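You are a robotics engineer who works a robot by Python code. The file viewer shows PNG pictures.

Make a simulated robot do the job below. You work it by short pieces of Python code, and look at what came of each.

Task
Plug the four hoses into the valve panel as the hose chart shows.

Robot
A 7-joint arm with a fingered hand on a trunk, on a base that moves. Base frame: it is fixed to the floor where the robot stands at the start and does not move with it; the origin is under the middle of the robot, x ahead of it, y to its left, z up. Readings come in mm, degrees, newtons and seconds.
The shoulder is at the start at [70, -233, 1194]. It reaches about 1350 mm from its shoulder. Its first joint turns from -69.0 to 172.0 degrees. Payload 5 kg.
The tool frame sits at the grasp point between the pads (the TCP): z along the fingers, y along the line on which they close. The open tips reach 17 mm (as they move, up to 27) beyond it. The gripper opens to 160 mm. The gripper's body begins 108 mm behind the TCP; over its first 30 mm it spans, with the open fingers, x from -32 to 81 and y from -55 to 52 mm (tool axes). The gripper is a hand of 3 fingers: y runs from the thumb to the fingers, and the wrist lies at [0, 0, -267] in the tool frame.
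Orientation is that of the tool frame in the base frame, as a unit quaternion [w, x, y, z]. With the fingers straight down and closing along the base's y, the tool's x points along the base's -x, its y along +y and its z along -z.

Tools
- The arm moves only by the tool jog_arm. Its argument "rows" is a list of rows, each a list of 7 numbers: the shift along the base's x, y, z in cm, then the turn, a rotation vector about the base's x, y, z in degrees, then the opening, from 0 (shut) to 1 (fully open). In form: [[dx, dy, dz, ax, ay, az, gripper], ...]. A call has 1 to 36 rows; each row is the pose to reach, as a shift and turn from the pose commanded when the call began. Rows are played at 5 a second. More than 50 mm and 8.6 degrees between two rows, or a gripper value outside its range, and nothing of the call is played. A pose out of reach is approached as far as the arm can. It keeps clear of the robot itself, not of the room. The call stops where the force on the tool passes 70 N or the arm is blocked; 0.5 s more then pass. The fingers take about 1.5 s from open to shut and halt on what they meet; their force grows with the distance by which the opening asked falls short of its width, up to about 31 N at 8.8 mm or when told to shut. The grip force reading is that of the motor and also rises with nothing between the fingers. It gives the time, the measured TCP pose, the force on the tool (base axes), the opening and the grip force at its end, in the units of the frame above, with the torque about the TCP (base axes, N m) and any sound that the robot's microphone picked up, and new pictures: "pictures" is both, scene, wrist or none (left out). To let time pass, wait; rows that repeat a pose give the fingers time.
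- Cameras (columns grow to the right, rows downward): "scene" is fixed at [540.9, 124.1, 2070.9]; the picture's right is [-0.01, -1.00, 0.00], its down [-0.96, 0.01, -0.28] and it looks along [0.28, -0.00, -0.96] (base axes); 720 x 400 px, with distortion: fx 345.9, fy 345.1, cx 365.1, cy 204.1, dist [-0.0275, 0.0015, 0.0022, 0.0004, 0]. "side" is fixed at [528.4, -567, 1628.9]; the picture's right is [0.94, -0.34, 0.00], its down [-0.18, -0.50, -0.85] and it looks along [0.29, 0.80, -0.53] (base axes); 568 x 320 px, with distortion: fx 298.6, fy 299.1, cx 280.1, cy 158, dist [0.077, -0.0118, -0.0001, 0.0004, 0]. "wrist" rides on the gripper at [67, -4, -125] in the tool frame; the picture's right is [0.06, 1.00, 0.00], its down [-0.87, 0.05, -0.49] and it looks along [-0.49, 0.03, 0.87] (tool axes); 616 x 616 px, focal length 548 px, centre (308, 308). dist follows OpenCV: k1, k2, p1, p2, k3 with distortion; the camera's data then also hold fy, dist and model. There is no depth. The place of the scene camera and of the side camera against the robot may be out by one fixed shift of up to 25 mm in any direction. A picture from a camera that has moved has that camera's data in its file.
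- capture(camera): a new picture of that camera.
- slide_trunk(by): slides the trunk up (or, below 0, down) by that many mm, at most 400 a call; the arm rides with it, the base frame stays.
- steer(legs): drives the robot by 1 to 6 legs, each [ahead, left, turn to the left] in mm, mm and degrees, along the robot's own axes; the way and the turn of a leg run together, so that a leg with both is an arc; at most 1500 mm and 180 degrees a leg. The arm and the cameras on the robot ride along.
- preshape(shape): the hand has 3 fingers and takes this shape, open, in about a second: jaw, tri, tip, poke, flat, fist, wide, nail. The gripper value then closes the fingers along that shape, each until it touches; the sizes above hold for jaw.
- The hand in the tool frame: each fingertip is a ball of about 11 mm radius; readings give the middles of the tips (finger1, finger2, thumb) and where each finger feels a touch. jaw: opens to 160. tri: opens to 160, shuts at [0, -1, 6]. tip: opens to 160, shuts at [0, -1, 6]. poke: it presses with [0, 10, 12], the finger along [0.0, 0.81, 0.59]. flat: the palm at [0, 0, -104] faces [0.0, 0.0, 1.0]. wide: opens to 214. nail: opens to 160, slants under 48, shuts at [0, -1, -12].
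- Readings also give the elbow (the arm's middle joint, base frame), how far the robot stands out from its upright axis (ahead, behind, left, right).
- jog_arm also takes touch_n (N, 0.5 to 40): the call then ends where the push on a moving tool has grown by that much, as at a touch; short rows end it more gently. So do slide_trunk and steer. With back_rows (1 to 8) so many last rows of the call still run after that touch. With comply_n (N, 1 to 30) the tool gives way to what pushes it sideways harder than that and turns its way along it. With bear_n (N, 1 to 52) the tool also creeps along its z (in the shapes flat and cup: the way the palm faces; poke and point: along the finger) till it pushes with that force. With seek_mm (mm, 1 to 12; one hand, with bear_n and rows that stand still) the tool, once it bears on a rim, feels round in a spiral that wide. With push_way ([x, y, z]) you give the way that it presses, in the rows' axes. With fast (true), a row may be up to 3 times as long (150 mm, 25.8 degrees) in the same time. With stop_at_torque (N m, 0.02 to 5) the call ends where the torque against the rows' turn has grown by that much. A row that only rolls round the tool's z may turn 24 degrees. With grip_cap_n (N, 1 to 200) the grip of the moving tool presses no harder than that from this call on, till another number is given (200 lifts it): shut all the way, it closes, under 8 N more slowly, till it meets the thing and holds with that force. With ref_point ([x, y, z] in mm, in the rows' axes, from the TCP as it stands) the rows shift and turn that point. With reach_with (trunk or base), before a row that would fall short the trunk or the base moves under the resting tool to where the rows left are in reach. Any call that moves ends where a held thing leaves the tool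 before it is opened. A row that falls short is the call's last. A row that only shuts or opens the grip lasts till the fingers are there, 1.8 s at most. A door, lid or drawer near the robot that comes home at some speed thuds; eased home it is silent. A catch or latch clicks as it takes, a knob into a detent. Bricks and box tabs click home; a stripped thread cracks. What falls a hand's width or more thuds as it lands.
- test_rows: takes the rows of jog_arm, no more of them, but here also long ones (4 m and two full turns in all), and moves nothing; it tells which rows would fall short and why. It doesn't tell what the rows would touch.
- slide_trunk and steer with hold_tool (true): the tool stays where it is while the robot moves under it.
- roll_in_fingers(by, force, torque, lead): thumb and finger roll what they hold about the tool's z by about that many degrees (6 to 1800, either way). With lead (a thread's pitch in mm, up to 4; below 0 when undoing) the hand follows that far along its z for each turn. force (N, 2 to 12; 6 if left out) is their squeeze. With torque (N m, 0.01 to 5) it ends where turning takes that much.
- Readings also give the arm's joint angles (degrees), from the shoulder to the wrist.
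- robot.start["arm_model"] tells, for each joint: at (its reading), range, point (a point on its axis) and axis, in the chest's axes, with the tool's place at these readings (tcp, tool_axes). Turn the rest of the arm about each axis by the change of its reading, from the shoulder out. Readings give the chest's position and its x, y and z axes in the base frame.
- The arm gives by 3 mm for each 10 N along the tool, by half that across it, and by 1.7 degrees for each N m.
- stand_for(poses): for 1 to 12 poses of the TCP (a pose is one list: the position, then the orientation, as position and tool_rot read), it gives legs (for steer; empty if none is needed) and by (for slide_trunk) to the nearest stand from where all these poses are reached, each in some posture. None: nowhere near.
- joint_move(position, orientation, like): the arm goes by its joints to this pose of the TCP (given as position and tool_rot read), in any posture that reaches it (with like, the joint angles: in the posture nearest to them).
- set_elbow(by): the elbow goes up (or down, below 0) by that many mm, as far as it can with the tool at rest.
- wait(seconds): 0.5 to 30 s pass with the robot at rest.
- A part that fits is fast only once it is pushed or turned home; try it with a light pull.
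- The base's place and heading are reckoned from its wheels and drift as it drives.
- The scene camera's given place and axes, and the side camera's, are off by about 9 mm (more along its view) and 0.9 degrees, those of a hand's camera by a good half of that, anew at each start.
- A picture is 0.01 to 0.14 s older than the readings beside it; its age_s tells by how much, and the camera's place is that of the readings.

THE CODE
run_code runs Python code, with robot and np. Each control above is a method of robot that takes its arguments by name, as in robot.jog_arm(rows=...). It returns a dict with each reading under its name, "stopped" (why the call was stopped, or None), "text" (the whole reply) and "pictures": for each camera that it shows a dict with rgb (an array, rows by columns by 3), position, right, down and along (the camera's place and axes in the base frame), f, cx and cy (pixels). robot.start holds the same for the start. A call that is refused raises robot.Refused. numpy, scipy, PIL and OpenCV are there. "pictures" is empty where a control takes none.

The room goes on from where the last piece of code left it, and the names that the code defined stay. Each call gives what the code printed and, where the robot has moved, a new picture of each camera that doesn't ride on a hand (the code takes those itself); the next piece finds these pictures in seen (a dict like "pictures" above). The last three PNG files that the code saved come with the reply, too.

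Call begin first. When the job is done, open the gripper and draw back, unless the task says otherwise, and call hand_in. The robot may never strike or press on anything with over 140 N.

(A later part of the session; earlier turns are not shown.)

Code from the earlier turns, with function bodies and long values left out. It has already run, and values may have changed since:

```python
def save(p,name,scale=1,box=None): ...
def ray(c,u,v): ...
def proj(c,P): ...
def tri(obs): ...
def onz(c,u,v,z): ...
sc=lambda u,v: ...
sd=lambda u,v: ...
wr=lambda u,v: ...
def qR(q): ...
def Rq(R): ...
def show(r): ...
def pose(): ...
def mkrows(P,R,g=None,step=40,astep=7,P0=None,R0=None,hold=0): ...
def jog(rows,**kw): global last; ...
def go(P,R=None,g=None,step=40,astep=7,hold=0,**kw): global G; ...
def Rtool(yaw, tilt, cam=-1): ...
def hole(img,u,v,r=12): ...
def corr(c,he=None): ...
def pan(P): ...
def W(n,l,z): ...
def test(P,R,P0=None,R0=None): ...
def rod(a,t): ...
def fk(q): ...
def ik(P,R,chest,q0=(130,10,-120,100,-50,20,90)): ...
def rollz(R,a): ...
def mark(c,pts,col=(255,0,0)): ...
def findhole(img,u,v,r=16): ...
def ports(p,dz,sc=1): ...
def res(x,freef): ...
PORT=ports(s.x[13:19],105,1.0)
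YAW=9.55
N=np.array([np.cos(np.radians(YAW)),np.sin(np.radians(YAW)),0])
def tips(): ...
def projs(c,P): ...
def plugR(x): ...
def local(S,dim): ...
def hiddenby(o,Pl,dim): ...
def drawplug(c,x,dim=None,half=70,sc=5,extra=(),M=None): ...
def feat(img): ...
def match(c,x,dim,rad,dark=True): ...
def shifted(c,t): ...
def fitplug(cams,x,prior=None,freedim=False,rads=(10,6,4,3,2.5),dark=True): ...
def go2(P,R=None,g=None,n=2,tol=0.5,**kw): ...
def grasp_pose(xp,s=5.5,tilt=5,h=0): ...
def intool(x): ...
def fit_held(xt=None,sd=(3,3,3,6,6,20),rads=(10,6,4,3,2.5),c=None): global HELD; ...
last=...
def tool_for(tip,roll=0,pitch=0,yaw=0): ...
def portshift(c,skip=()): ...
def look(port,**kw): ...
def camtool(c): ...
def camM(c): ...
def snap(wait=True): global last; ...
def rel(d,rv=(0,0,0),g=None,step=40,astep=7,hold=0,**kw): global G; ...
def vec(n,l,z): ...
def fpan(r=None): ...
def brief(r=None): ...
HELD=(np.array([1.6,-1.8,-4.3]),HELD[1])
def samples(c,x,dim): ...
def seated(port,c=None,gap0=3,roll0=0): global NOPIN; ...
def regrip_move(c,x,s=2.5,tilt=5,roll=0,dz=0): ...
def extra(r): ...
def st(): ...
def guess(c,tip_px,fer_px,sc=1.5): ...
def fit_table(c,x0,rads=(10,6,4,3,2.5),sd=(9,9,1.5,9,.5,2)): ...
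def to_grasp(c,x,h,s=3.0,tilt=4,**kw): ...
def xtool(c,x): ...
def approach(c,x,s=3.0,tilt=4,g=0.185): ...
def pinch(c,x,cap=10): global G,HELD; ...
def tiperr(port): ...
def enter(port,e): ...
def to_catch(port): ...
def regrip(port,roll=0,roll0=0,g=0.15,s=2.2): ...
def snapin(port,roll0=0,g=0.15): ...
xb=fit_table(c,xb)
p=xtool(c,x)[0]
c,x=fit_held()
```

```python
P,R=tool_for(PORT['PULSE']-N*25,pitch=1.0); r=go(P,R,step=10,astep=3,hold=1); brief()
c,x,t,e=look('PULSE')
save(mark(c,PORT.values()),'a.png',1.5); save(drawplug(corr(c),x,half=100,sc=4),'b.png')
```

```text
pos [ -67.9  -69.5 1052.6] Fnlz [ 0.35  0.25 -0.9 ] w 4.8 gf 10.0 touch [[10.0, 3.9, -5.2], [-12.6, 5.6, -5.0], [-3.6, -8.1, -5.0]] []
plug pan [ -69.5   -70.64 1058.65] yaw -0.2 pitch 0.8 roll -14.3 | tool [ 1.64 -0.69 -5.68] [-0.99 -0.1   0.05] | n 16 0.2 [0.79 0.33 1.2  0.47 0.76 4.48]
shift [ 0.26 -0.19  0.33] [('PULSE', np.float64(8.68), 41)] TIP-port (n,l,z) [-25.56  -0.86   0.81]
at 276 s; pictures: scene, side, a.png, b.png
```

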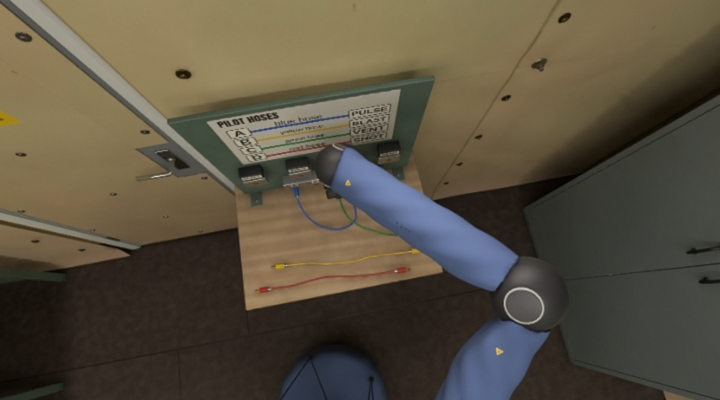

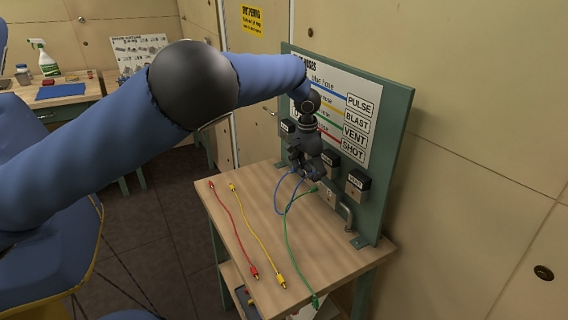

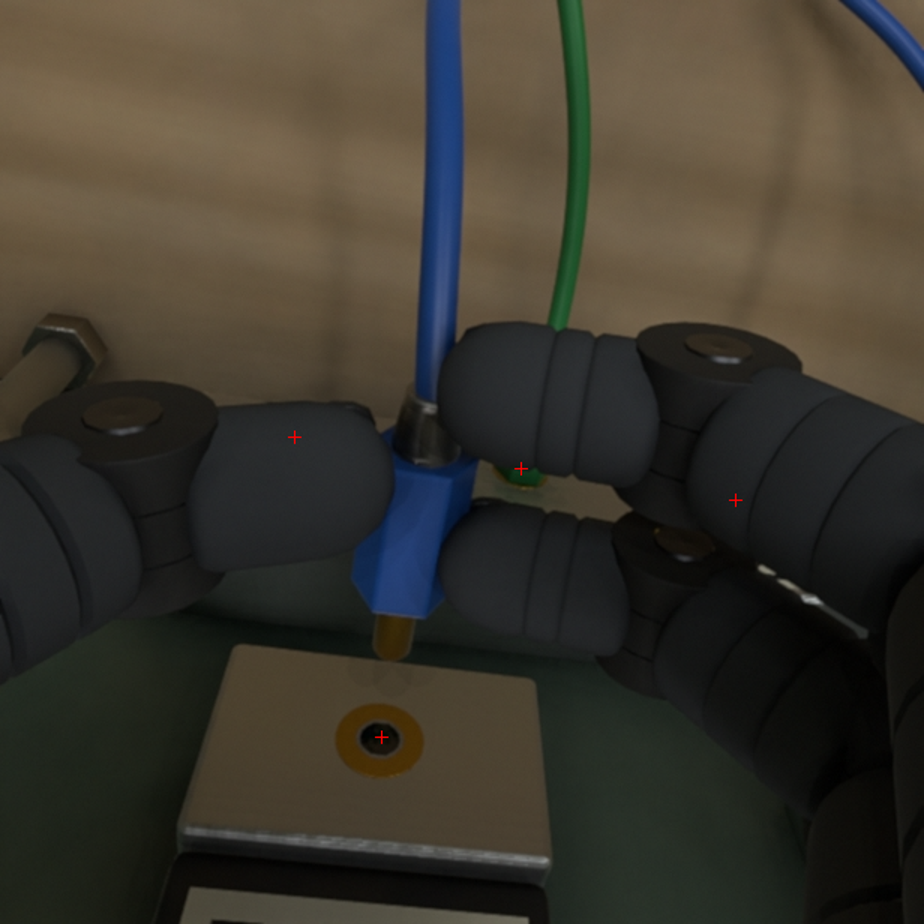

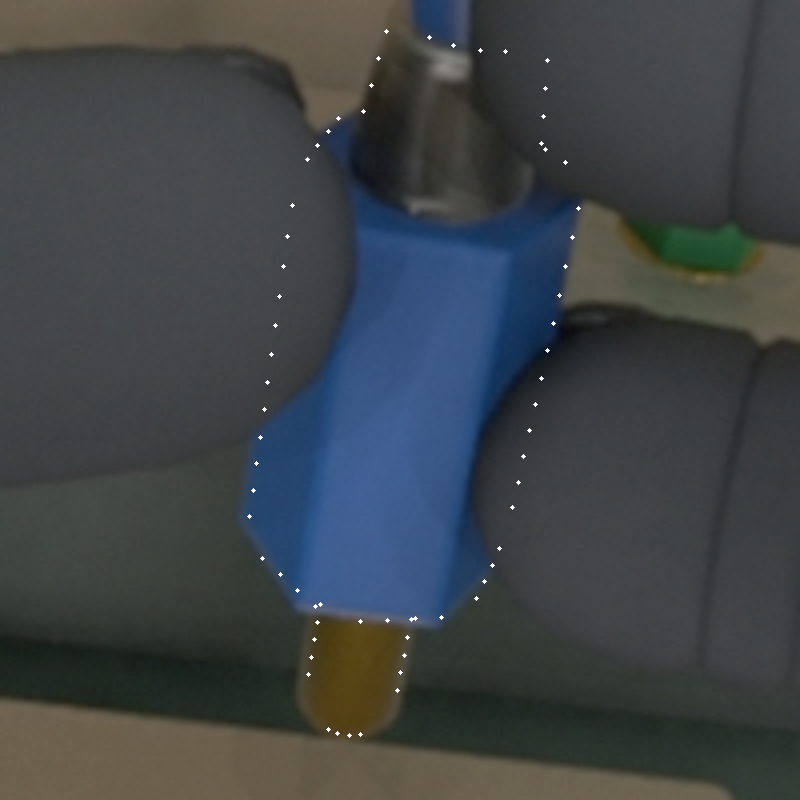

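```python
HELD=(np.array([1.1,-0.75,-4.8]),HELD[1])
c,x,t,e=tiperr('PULSE')
c,x,t,e=enter('PULSE',e)
if e@N>4 and fpan()[0]>-2.5:
    c,x,t,e=to_catch('PULSE'); save(drawplug(corr(c),x,half=100,sc=4),'a.png')
```

```text
tip-port [-25.05  -1.03   0.04] [('PULSE', np.float64(8.67), 41)]
tip-port [-9.43 -0.13  0.97] [('D', np.float64(8.54), 30), ('PULSE', np.float64(8.76), 36)]
tip-port [-2.95  0.65 -0.06] [('D', np.float64(8.57), 38), ('PULSE', np.float64(8.86), 36)]
STOPPED: stopped in row 9: the force on the tool changed by as much as was asked; the commanded pose now lies on the row's line, as far along as the tool got
[ -37.7  -69.  1051.3] [-3.73  0.73 -0.4 ] [0.0, -0.02, 0.05] 9.9 ["stopped in row 9: the force on the tool changed by as much as was asked; the commanded pose now lies on the row's line, as far along as the tool got"]
tip-port [ 4.44 -0.16 -0.15] [('D', np.float64(8.54), 35), ('PULSE', np.float64(8.74), 31)]
[ -37.7  -69.  1051.3] [-2.76 -0.1  -0.34] [0.0, 0.0, 0.03] 9.8 []
at 283 s; pictures: scene, side, b.png
```

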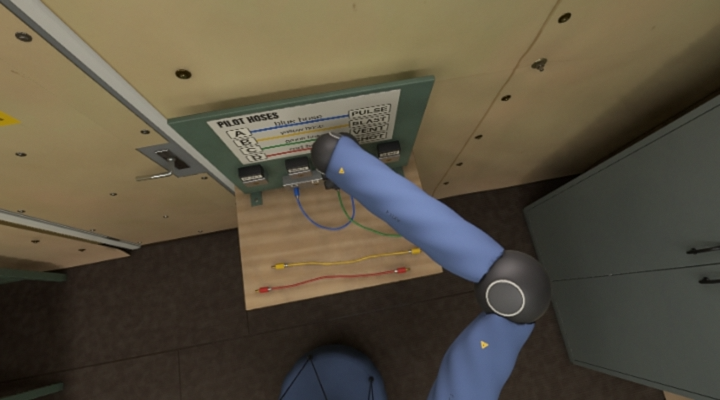

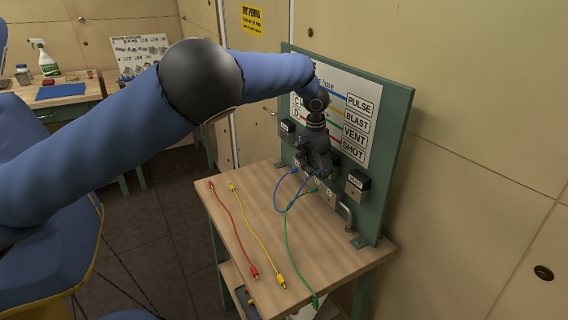

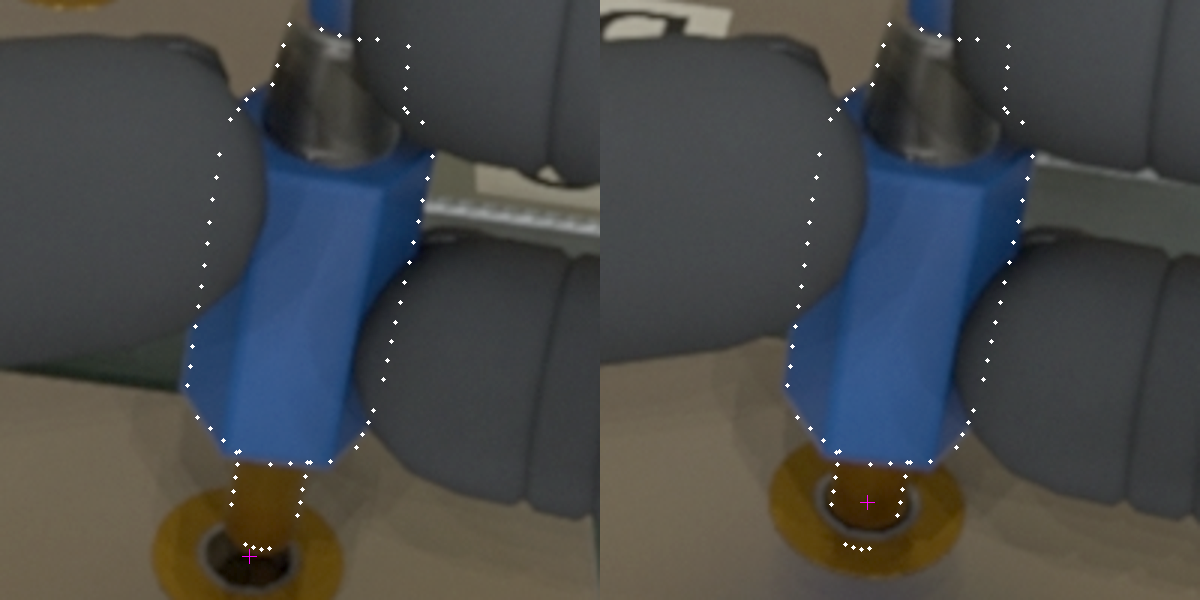

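```python
c,x,t,e=to_catch('PULSE')
if e@N>9.5:
    c,x,gap,im=regrip('PULSE'); save(im,'a.png')
    if 3<gap<6.5: save(snapin('PULSE',roll0=x[5]),'b.png')
```

```text
[ -37.3  -69.2 1051.5] [-3.01  0.3  -0.53] [-0.01, -0.02, 0.03] 10.0 []
[ -35.4  -69.  1050.9] [-4.67  0.21 -0.4 ] [0.0, -0.05, 0.01] 9.8 []
[ -34.7  -69.1 1051.5] [-3.06  0.52 -0.89] [-0.03, -0.01, 0.06] 10.2 []
[ -33.   -69.3 1051.9] [-3.62  0.76 -0.53] [0.03, -0.01, 0.04] 10.3 []
[ -31.6  -68.  1050.8] [-6.55  0.42 -0.43] [-0.04, -0.07, 0.01] 10.0 []
[ -31.7  -68.1 1050.9] [ 1.26  0.67 -0.71] [-0.01, 0.02, 0.05] 9.8 []
tip-port [ 9.83 -0.56  0.43] [('D', np.float64(8.46), 32), ('PULSE', np.float64(8.74), 25)]
PULSE GAP 6.09 yaw,pitch,roll [1.11 0.72 1.03] n 27 0.36 [('D', np.float64(8.51), 34), ('PULSE', np.float64(8.77), 26)]
[ 2.8   0.8  -7.39] [ 0.63 -1.21 -5.58]
PULSE GAP 5.95 yaw,pitch,roll [1.32 0.9  1.54] n 27 0.37 [('D', np.float64(8.52), 38), ('PULSE', np.float64(8.8), 26)]
[ 0.16 -0.12  0.35] [ 0.11 -0.06 -0.1 ]
pos [ -30.   -69.4 1043.3] Fnlz [-0.1   0.23  0.13] w 10.6 gf 8.2 touch [[13.6, 2.6, -12.1], [-15.3, 8.0, -9.9], [0.9, -9.8, -11.3]] []
pos [ -30.1  -69.3 1043.4] Fnlz [-0.29  0.15 -0.03] w 8.5 gf 27.8 touch [[14.7, 2.9, -12.0], [-14.8, 8.0, -10.1], [0.2, -9.3, -12.2]] []
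[ -29.9  -69.5 1043.6] [-3.87  0.61 -0.34] [0.0, -0.03, 0.03] 27.5 []
[ -30.1  -68.8 1042.6] [-8.25 -0.   -0.43] [0.01, -0.09, 0.05] 27.4 []
[ -27.6  -68.2 1043.8] [-10.82  -0.35   0.15] [0.03, -0.12, -0.01] 28.5 []
[ -27.1  -68.2 1043.9] [-12.21  -0.48  -0.06] [-0.02, -0.16, -0.04] 27.7 []
[ -25.7  -68.9 1044.5] [-9.85 -0.44 -0.26] [0.02, -0.11, 0.0] 28.5 []
[ -23.1  -68.3 1043.1] [-10.81  -1.01   0.14] [0.02, -0.15, -0.02] 28.0 ['heard: snap']
[ -23.7  -70.8 1043.6] [-13.97   0.55   0.42] [0.02, -0.19, 0.01] 28.3 []
[ -23.6  -70.7 1043.8] [-16.18  -0.18  -0.06] [0.04, -0.22, 0.04] 27.8 []
PULSE GAP 0.3 yaw,pitch,roll [ 1.59  1.45 -2.32] n 21 0.25 [('B', np.float64(8.61), 25), ('D', np.float64(8.56), 35)]
[ -24.1  -70.6 1043.7] [-2.66  0.62  0.93] [0.0, -0.02, 0.03] 28.1 []
[ -23.7  -68.7 1045. ] [2.4  0.13 0.02] [-0.02, 0.04, 0.03] 28.1 []
[ -23.8  -68.5 1044.8] [ 6.18 -0.36  0.89] [-0.04, 0.09, 0.01] 27.9 []
[ -23.8  -69.3 1042.6] [-0.51 -0.05  0.53] [-0.01, -0.05, 0.02] 0.0 []
PULSE GAP 0.7 yaw,pitch,roll [ 0.49  1.71 -1.75] n 32 0.24 [('D', np.float64(8.5), 34)]
at 313 s; pictures: scene, side, a.png, b.png
```

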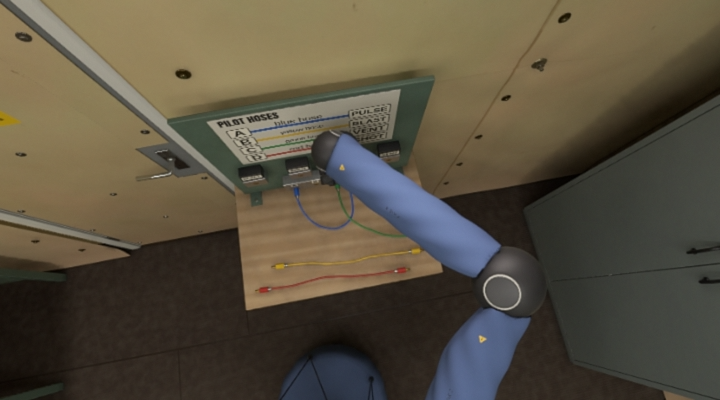

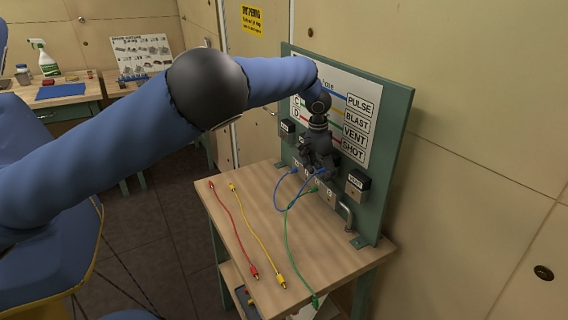

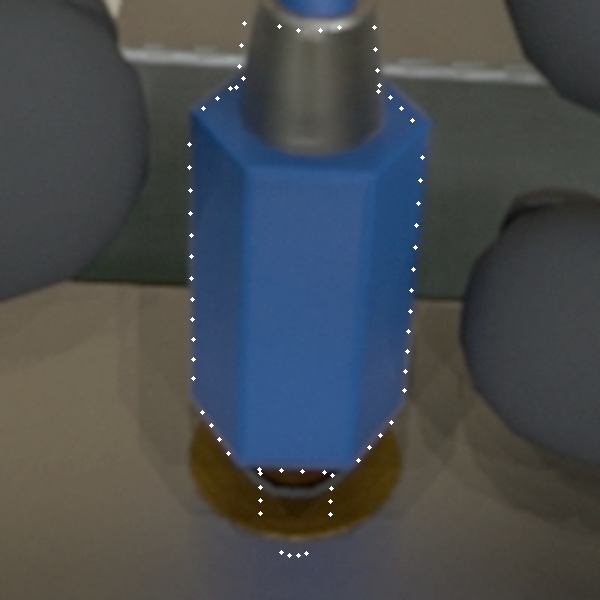

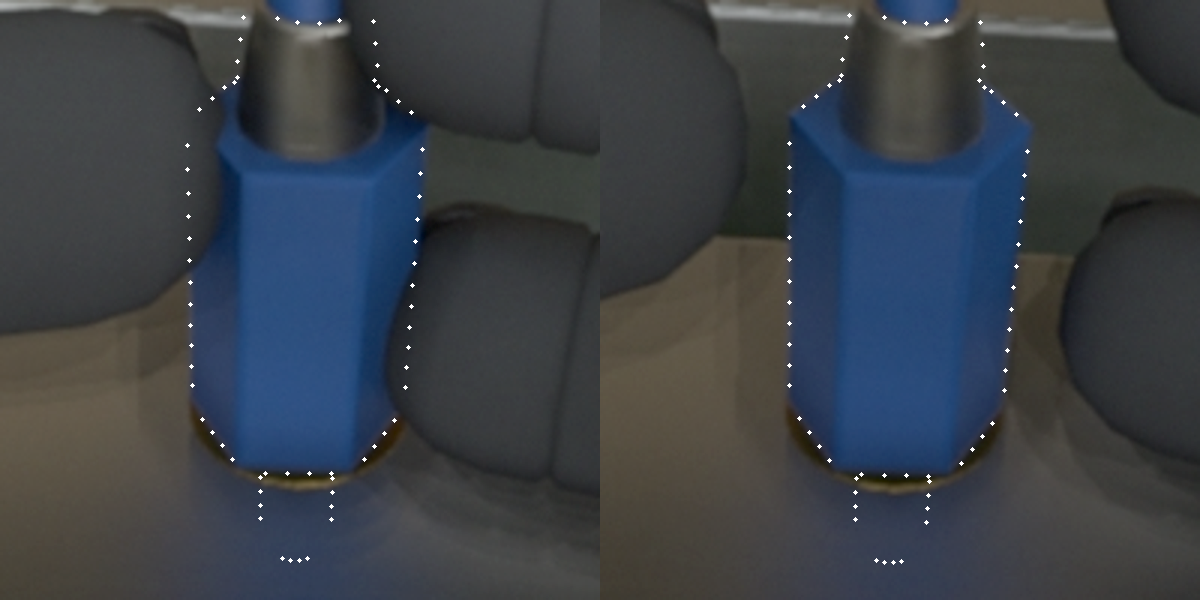

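```python
r=rel(vec(-8,0,35),step=8,touch_n=5); st()
r=go(W(-120,-60,1130),Rtool(YAW,4))
r=go(W(-200,0,1130),Rtool(YAW,-10),g=1.0); c1=snap()
r=go(W(-200,-230,1080),Rtool(-30,-10)); c2=snap()
r=go(W(-270,170,1040),Rtool(80,0)); c3=snap()
save(c1,'a.png',1.5);save(c2,'b.png',1.5);save(c3,'c.png',1.5)
```

```text
[ -32.2  -69.5 1078. ] [ 0.21 -0.54  0.5 ] [0.01, 0.02, 0.02] 0.0 []
at 324 s; pictures: scene, side, a.png, b.png, c.png
```

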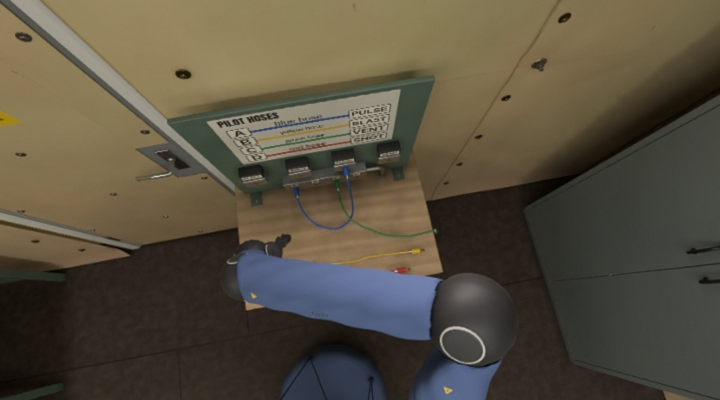

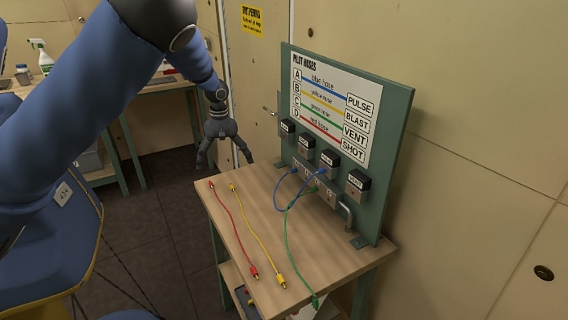

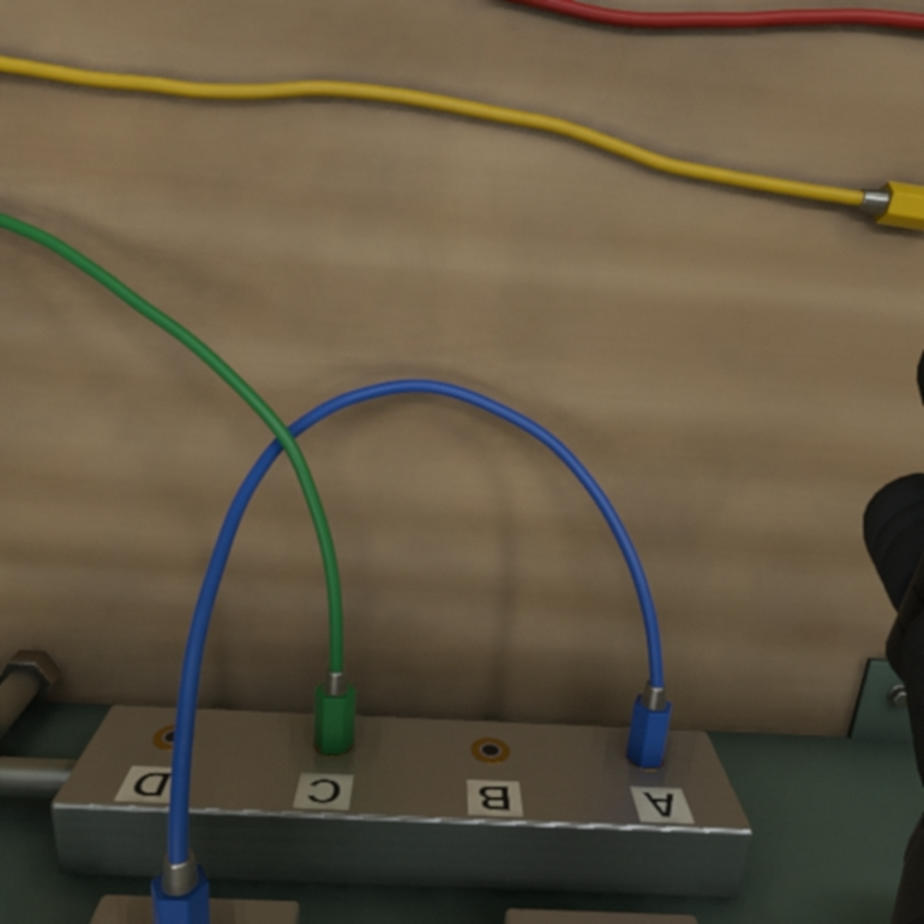

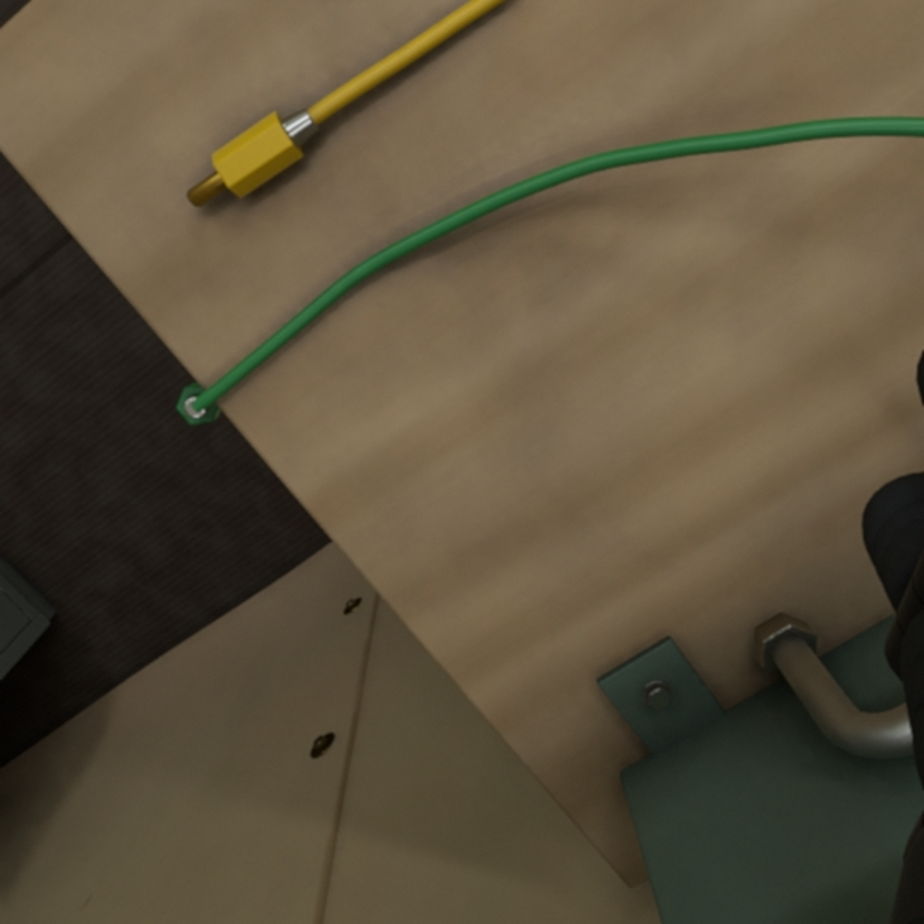

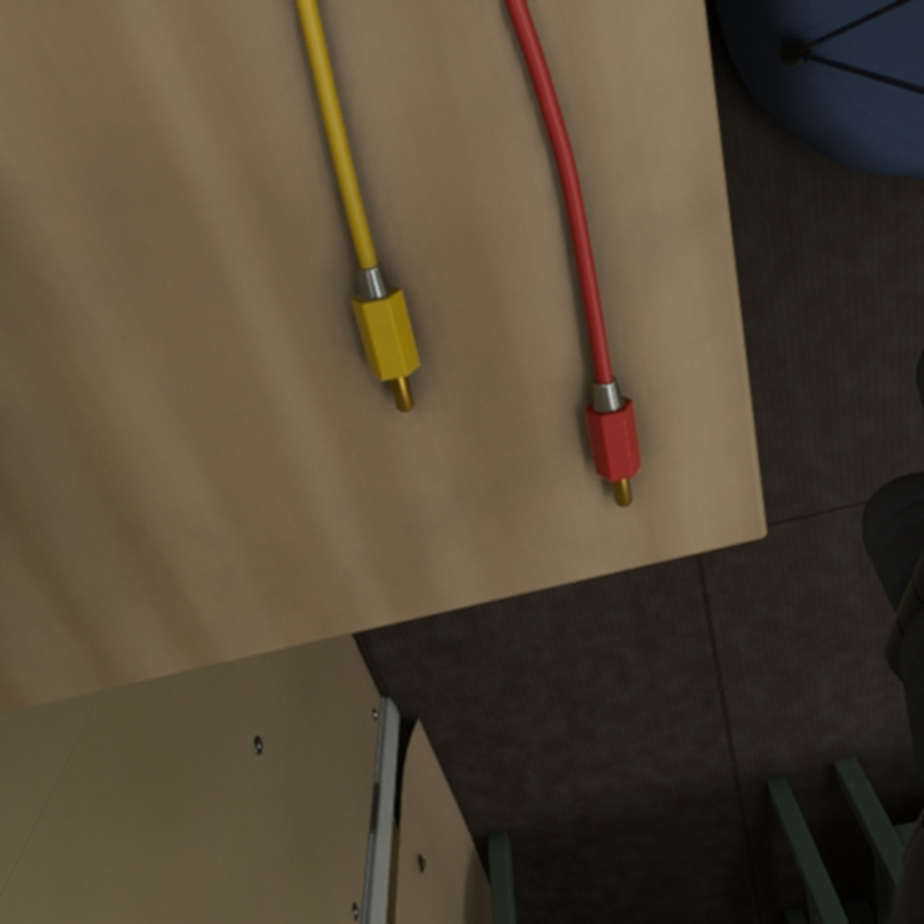

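```python
xy=fit_table(c3,guess(c3,(405,408),(369,269))); xrl=fit_table(c3,guess(c3,(624,503),(604,383)))
save(drawplug(corr(c3),xy,half=80,sc=4),'a.png')
r=rel([0,0,0],g=0.185,hold=5); c=snap()
c,x=approach(c,xy,s=2.8)
save(drawplug(corr(c),x,half=130,sc=3),'b.png')
p=xtool(c,x)[0]
```

```text
table plug [-242.83  190.02  886.75] yaw 95.1 [-0.18 -0.27] n 62 0.23
table plug [-310.77  252.33  886.82] yaw 97.2 [ 0.   -0.38] n 61 0.24
table plug [-243.2   189.78  886.38] yaw 95.2 [ 0.18 -0.1 ] n 58 0.25
table plug [-242.93  190.38  886.22] yaw 95.3 [ 0.28 -0.16] n 56 0.25
STOPPED: stopped in row 5: the force on the tool changed by as much as was asked; the commanded pose now lies on the row's line, as far along as the tool got
[[20.5, 18.9, -0.6], None, None] [0.33 0.15 1.5 ]
table plug [-243.3   190.66  887.02] yaw 95.3 [ 0.32 -0.15] n 56 0.24
in tool [ 3.63 -1.8  -6.41] [-1.   -0.    0.07]
at 335 s; pictures: scene, side, a.png, b.png
```

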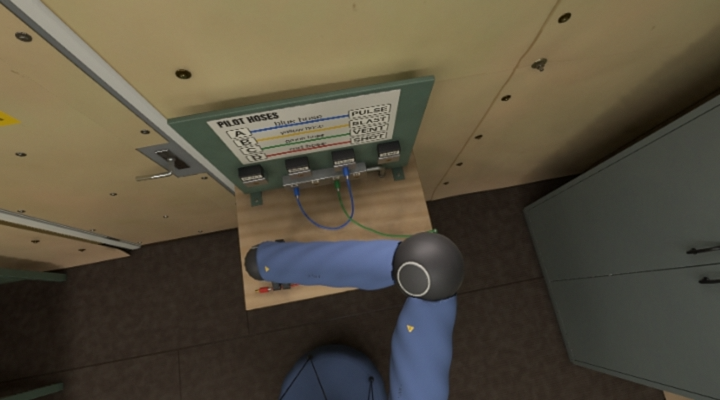

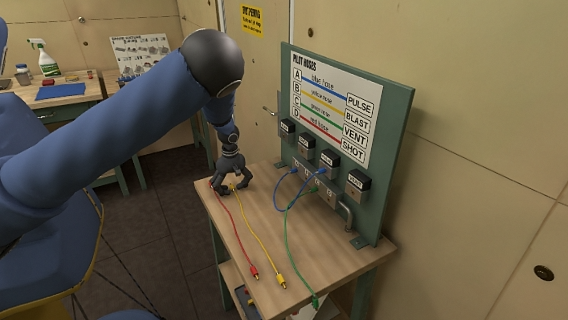

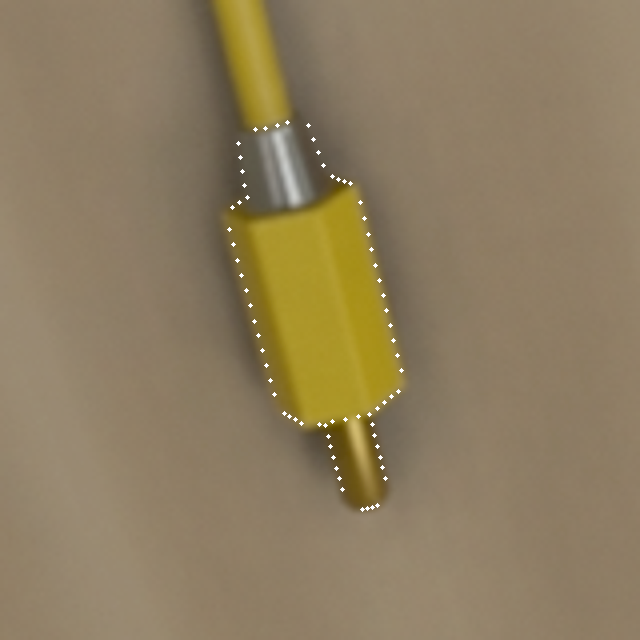

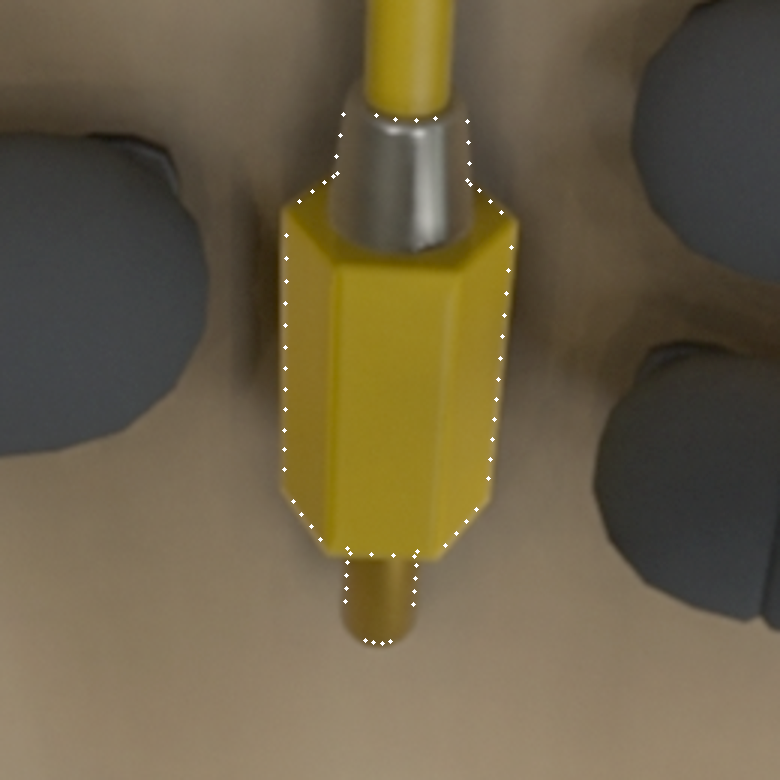

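```python
c,x=pinch(c,x); save(drawplug(corr(c),x,half=100,sc=4),'a.png')
if last['grip_width']>3:
    r=go(W(-230,240,990),Rtool(75,2),step=15,astep=4)
    r=go(W(-150,230,1050),Rtool(35,2),step=15,astep=4); brief()
    P,R=tool_for(PORT['BLAST']-N*25,pitch=1.0); r=go(P,R,step=12,astep=4,hold=1); brief()
    c,x,t,e=look('BLAST')
    save(mark(c,PORT.values()),'b.png',1.5); save(drawplug(corr(c),x,half=100,sc=4),'c.png')
```

```text
pos [-244.2  195.   880.6] Fnlz [ 0.05 -0.16  2.67] w 8.6 gf 4.8 touch [[13.9, 3.1, -9.9], [-15.6, 6.6, -6.6], [0.1, -9.7, -7.6]] []
pos [-243.7  195.6  903.6] Fnlz [-0.52 -0.27 -0.22] w 5.1 gf 10.4 touch [[10.9, 3.1, -4.3], [-11.7, 5.2, -4.5], [-4.5, -8.6, -3.7]] []
plug pan [-243.18  190.66  907.26] yaw 84.0 pitch 2.6 roll -3.0 | tool [ 3.98 -1.83 -3.86] [-1.   -0.03  0.03] | n 40 0.26 [0.15 0.62 0.94 0.27 0.68 3.31]
pos [-149.9  229.  1048.8] Fnlz [ 0.35  0.25 -0.4 ] w 5.1 gf 9.4 touch [[10.6, 2.3, -4.5], [-12.4, 4.8, -4.6], [-3.7, -9.1, -4.0]] []
pos [ -65.   212.4 1052.1] Fnlz [ 0.85 -0.95  0.2 ] w 5.1 gf 9.7 touch [[10.0, 2.6, -4.0], [-12.2, 5.7, -4.7], [-4.6, -9.2, -4.1]] []
plug pan [ -68.76  210.48 1056.3 ] yaw 0.2 pitch 1.9 roll -1.1 | tool [ 4.03 -1.91 -3.98] [-1.   -0.03  0.01] | n 31 0.24 [0.68 0.19 1.13 0.28 0.79 3.83]
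shift [ 0.35 -0.66  0.43] [('BLAST', np.float64(8.73), 41)] TIP-port (n,l,z) [-25.03   0.99  -0.05]
at 347 s; pictures: scene, side, a.png, b.png, c.png
```

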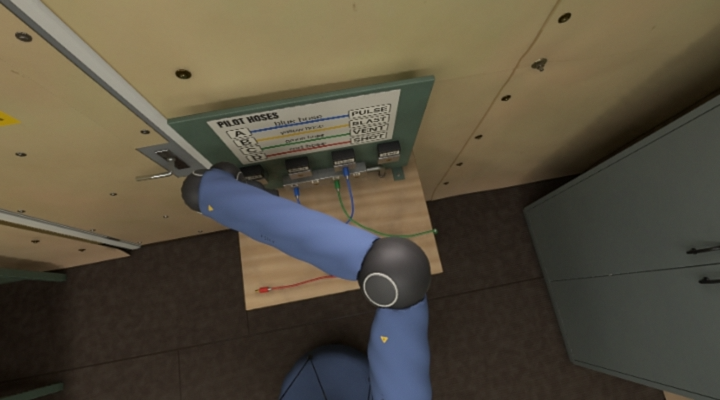

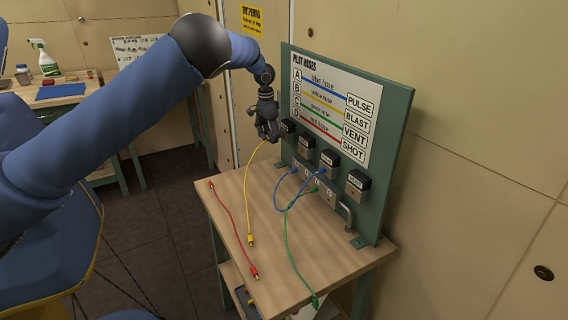

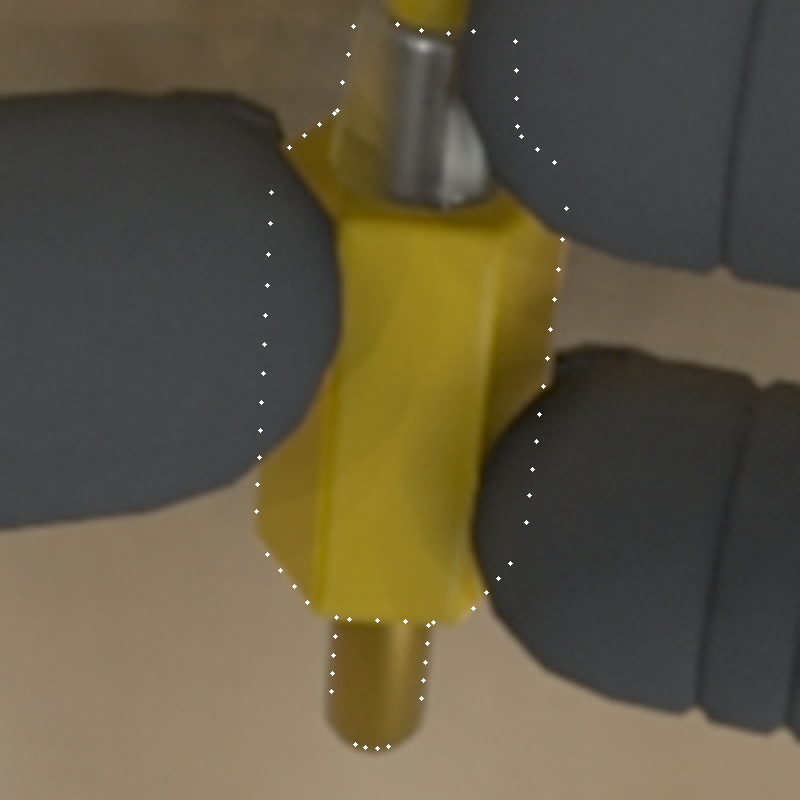

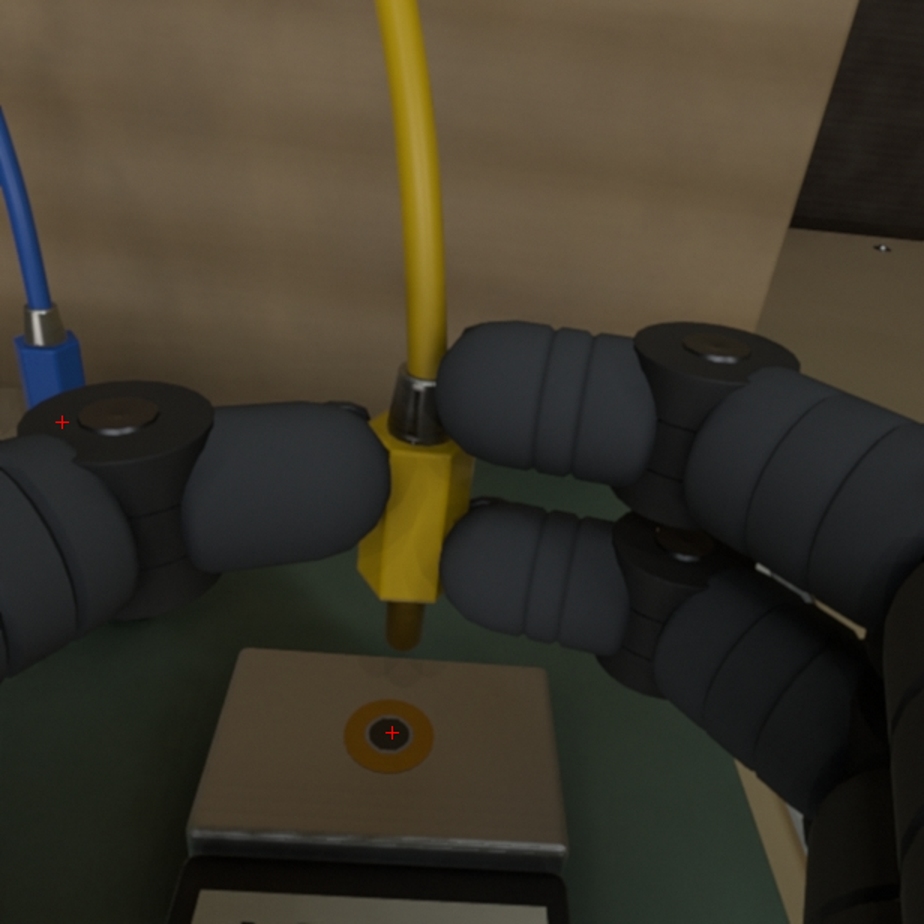

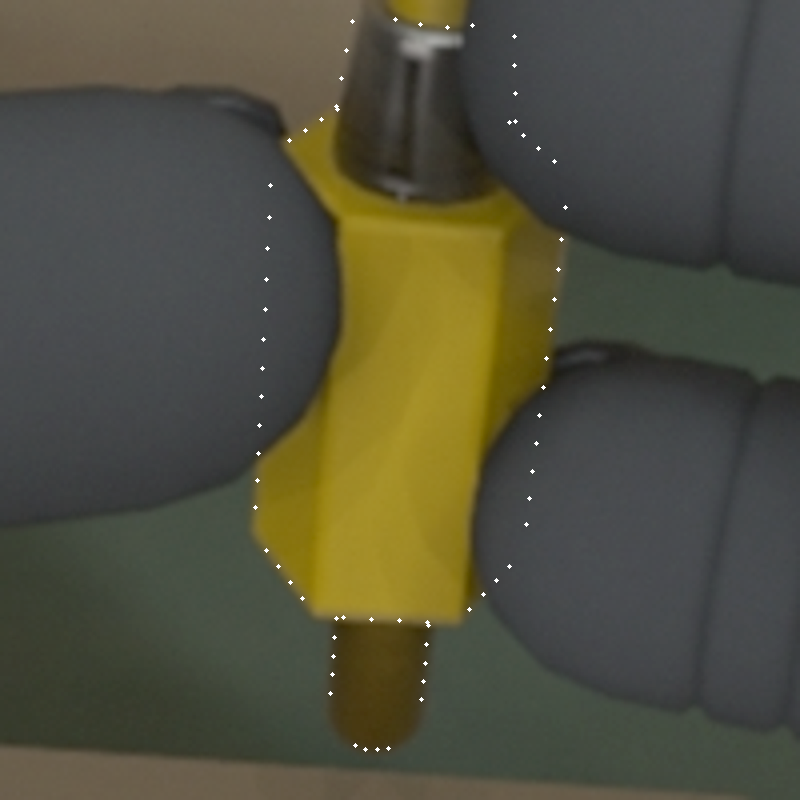

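```python
c,x,t,e=enter('BLAST',e)
if e@N>3.5:
    c,x,t,e=to_catch('BLAST')
    if e@N>9.5:
        c,x,gap,im=regrip('BLAST'); save(im,'a.png')
        if 3<gap<6.8: save(snapin('BLAST',roll0=x[5]),'c.png')
```

```text
tip-port [-8.97  0.14  0.23] [('BLAST', np.float64(8.77), 38)]
tip-port [-2.75 -0.78  0.34] [('BLAST', np.float64(8.78), 35)]
[ -35.1  212.7 1051.7] [-1.25  0.41 -1.1 ] [0.0, 0.01, 0.0] 10.1 []
tip-port [ 4.67 -0.06  0.2 ] [('BLAST', np.float64(8.75), 32)]
[ -35.   212.7 1051.7] [-1.97 -0.05 -1.39] [0.0, 0.03, 0.02] 10.2 []
[ -34.7  212.9 1052.3] [-2.68 -1.25 -0.6 ] [0.03, -0.04, -0.05] 9.9 []
[ -32.3  212.9 1052.4] [-4.57 -0.16 -1.01] [-0.02, -0.03, -0.01] 9.9 []
[ -31.4  212.4 1052.1] [-2.68 -0.77 -0.8 ] [-0.02, -0.07, 0.0] 10.6 []
[ -30.5  212.8 1052.5] [-3.58  0.14 -0.83] [-0.02, -0.01, 0.02] 10.4 []
[ -28.4  211.8 1052.5] [-5.82 -0.35 -0.6 ] [-0.02, -0.04, 0.0] 9.2 []
[ -28.5  211.7 1052.3] [ 1.2  -0.16  0.34] [-0.02, 0.02, 0.04] 10.0 []
tip-port [11.15 -0.09 -0.04] [('BLAST', np.float64(8.8), 22)]
BLAST GAP 6.2 yaw,pitch,roll [-0.51  0.52  3.56] n 42 0.23 [('BLAST', np.float64(8.76), 28)]
[-1.18 -0.77 -7.01] [ 0.48 -2.27 -1.78]
BLAST GAP 6.77 yaw,pitch,roll [-0.52  0.18 -1.76] n 39 0.21 [('BLAST', np.float64(8.8), 27)]
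[-0.1  -0.54 -0.52] [-0.14 -0.19 -0.08]
pos [ -30.9  210.6 1045.5] Fnlz [-0.21  0.01  0.38] w 9.7 gf 5.5 touch [[11.9, 2.3, -10.9], [-14.6, 8.3, -10.3], [-0.5, -10.4, -10.5]] []
pos [ -31.   210.9 1045.4] Fnlz [-0.42 -0.25  0.32] w 7.8 gf 19.6 touch [[12.3, 2.3, -11.4], [-14.8, 8.2, -10.2], [-0.4, -9.7, -10.9]] []
[ -30.9  210.8 1045.4] [-3.62  0.23  0.17] [-0.01, -0.09, -0.01] 28.7 []
[ -30.4  211.1 1045.3] [-7.97  0.03  0.81] [0.0, -0.13, 0.02] 27.4 []
[ -30.4  211.2 1043.9] [-10.05   0.45   1.23] [0.0, -0.12, 0.02] 27.9 []
[ -28.4  210.1 1044.1] [-13.18   0.42   1.17] [0.0, -0.16, -0.01] 28.2 []
[ -28.   210.5 1043.8] [-16.06  -1.69   2.79] [0.09, -0.18, -0.04] 27.7 []
[ -25.3  210.4 1045.7] [-11.96  -0.21   1.52] [0.02, -0.11, -0.01] 27.8 ['heard: snap']
[ -24.7  210.7 1044.5] [-10.91  -0.29   1.43] [0.01, -0.16, -0.06] 27.8 []
[ -24.5  210.6 1044.8] [-15.19  -0.9    1.86] [0.04, -0.18, -0.04] 27.4 []
BLAST GAP -1.27 yaw,pitch,roll [-0.43  0.31 -0.56] n 21 0.29 [('BLAST', np.float64(8.83), 23)]
[ -25.   210.7 1044.7] [-2.79 -1.07  2.76] [0.01, -0.09, 0.0] 28.0 []
[ -25.3  210.5 1044.8] [2.15 1.89 2.73] [-0.02, 0.01, 0.02] 28.0 []
[ -25.3  211.1 1045.5] [5.85 1.93 2.59] [-0.01, 0.04, 0.05] 28.0 []
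[ -25.7  211.6 1045. ] [-0.3   0.11  0.76] [-0.03, 0.01, 0.04] 0.1 []
BLAST GAP -0.06 yaw,pitch,roll [0.11 1.65 0.53] n 39 0.41 [('BLAST', np.float64(9.05), 23)]
at 382 s; pictures: scene, side, b.png, a.png, c.png
```

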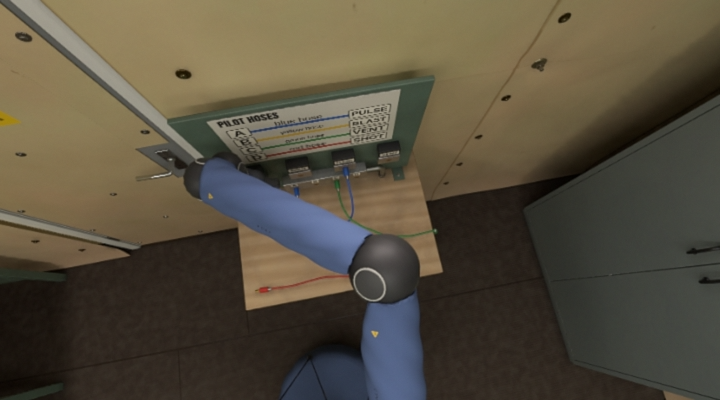

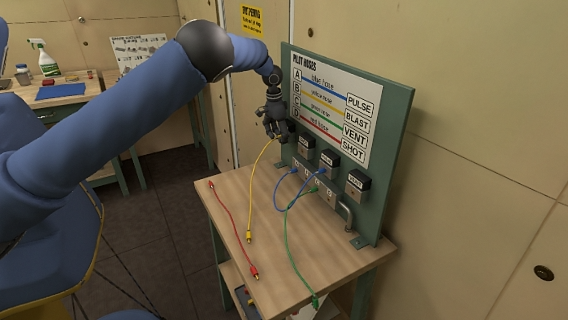

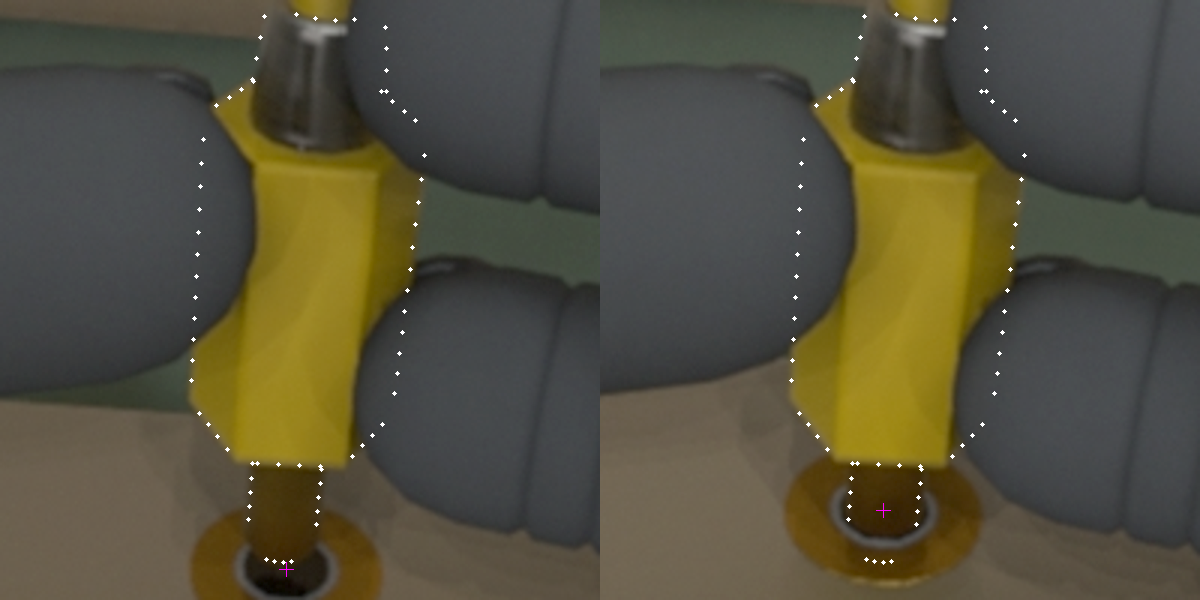

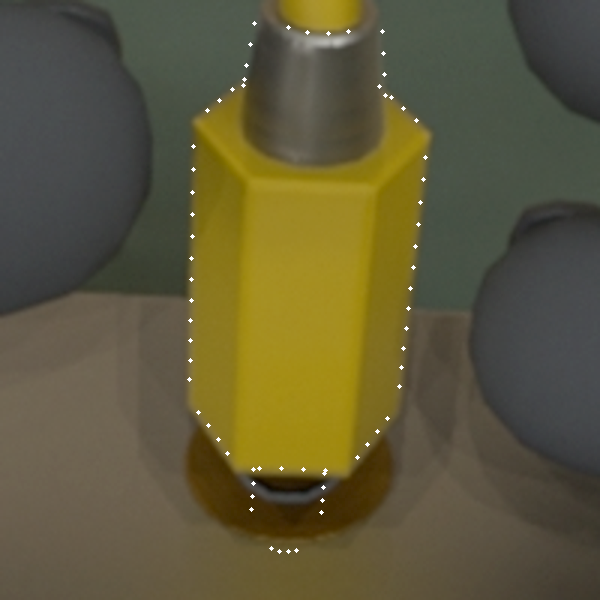

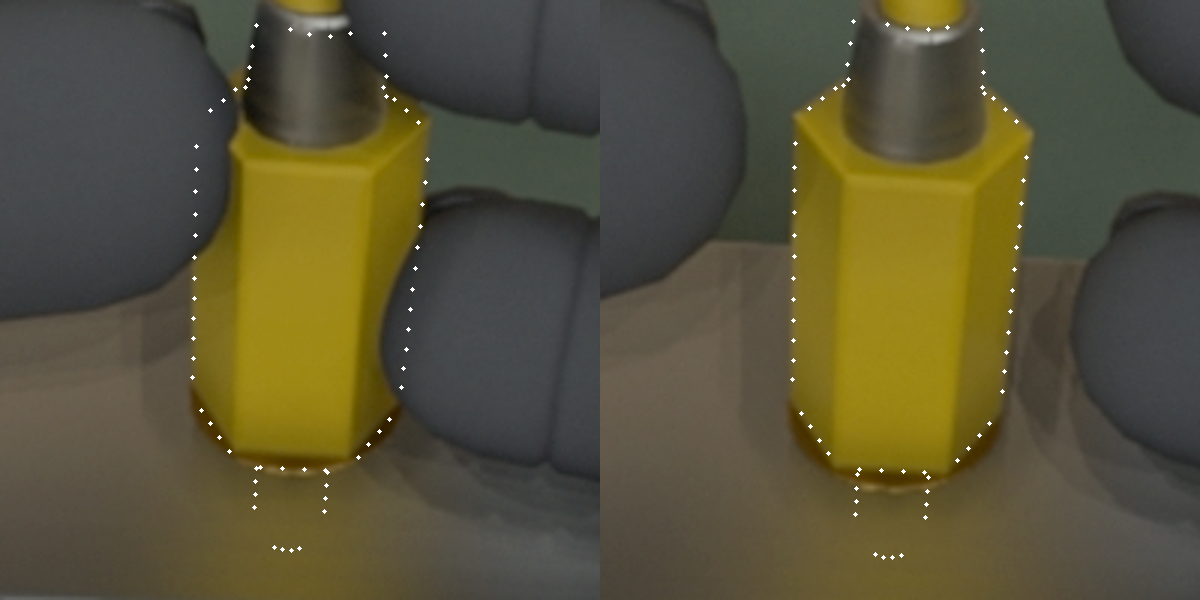

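```python
r=rel(vec(-8,0,35),step=8,touch_n=5); st()
r=go(W(-130,200,1130),Rtool(YAW,4))
r=go(W(-260,30,1080),Rtool(-50,0),g=0.6)
print(test(W(-280,-40,970),Rtool(-100,4)))
r=go(W(-275,-10,1020),Rtool(-90,4)); c=snap(); save(c,'a.png',1.5); print(last['text'])
```

```text
[ -31.8  211.8 1078.7] [-0.1   0.62 -0.7 ] [0.0, -0.02, 0.02] 0.2 []
would fall short: row 3 (row 3: joint 5, 7 at its end (1 is at the shoulder); short by 34.0 mm and 13.0 degrees; another posture of the arm reaches the last pose; with reach_with the robot looks for a place from which the rows are in reach)

  off by [-0.71  2.94  5.7 ] 4.0 deg
time: 389.8
position: [659.3, 183.6, 1026.0]
tool_rot: [0.022, 0.682, 0.731, -0.024]
force: [-0.6, -1.2, 0.0]
mean force: [0.2, 0.08, -0.19]
wrist_torque: [0.01, -0.01, -0.02]
grip_width: 94.7
grasp_force: 0.1
shape: nail
fingertips: [[14.8, 58.2, 7.0], [-15.2, 58.0, 6.2], [0.3, -60.3, 4.4]]
joint angles: [120.4, 30.1, -103.7, 119.7, -82.8, 23.3, 173.0]
elbow: [542.3, -203.7, 1448.4]
trunk travel left (down, up): [-587.0, 353.0]
robot x, y, heading: [33.2, 281.7, -0.1]
stands out: [720.0, 280.0, 280.0, 572.0]
chest position: [36.6, 280.7, 1196.1]
chest axes: [[1.0, -0.0031, -0.0043], [0.0032, 1.0, 0.0031], [0.0043, -0.0031, 1.0]]
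at 390 s; pictures: scene, side, a.png
```

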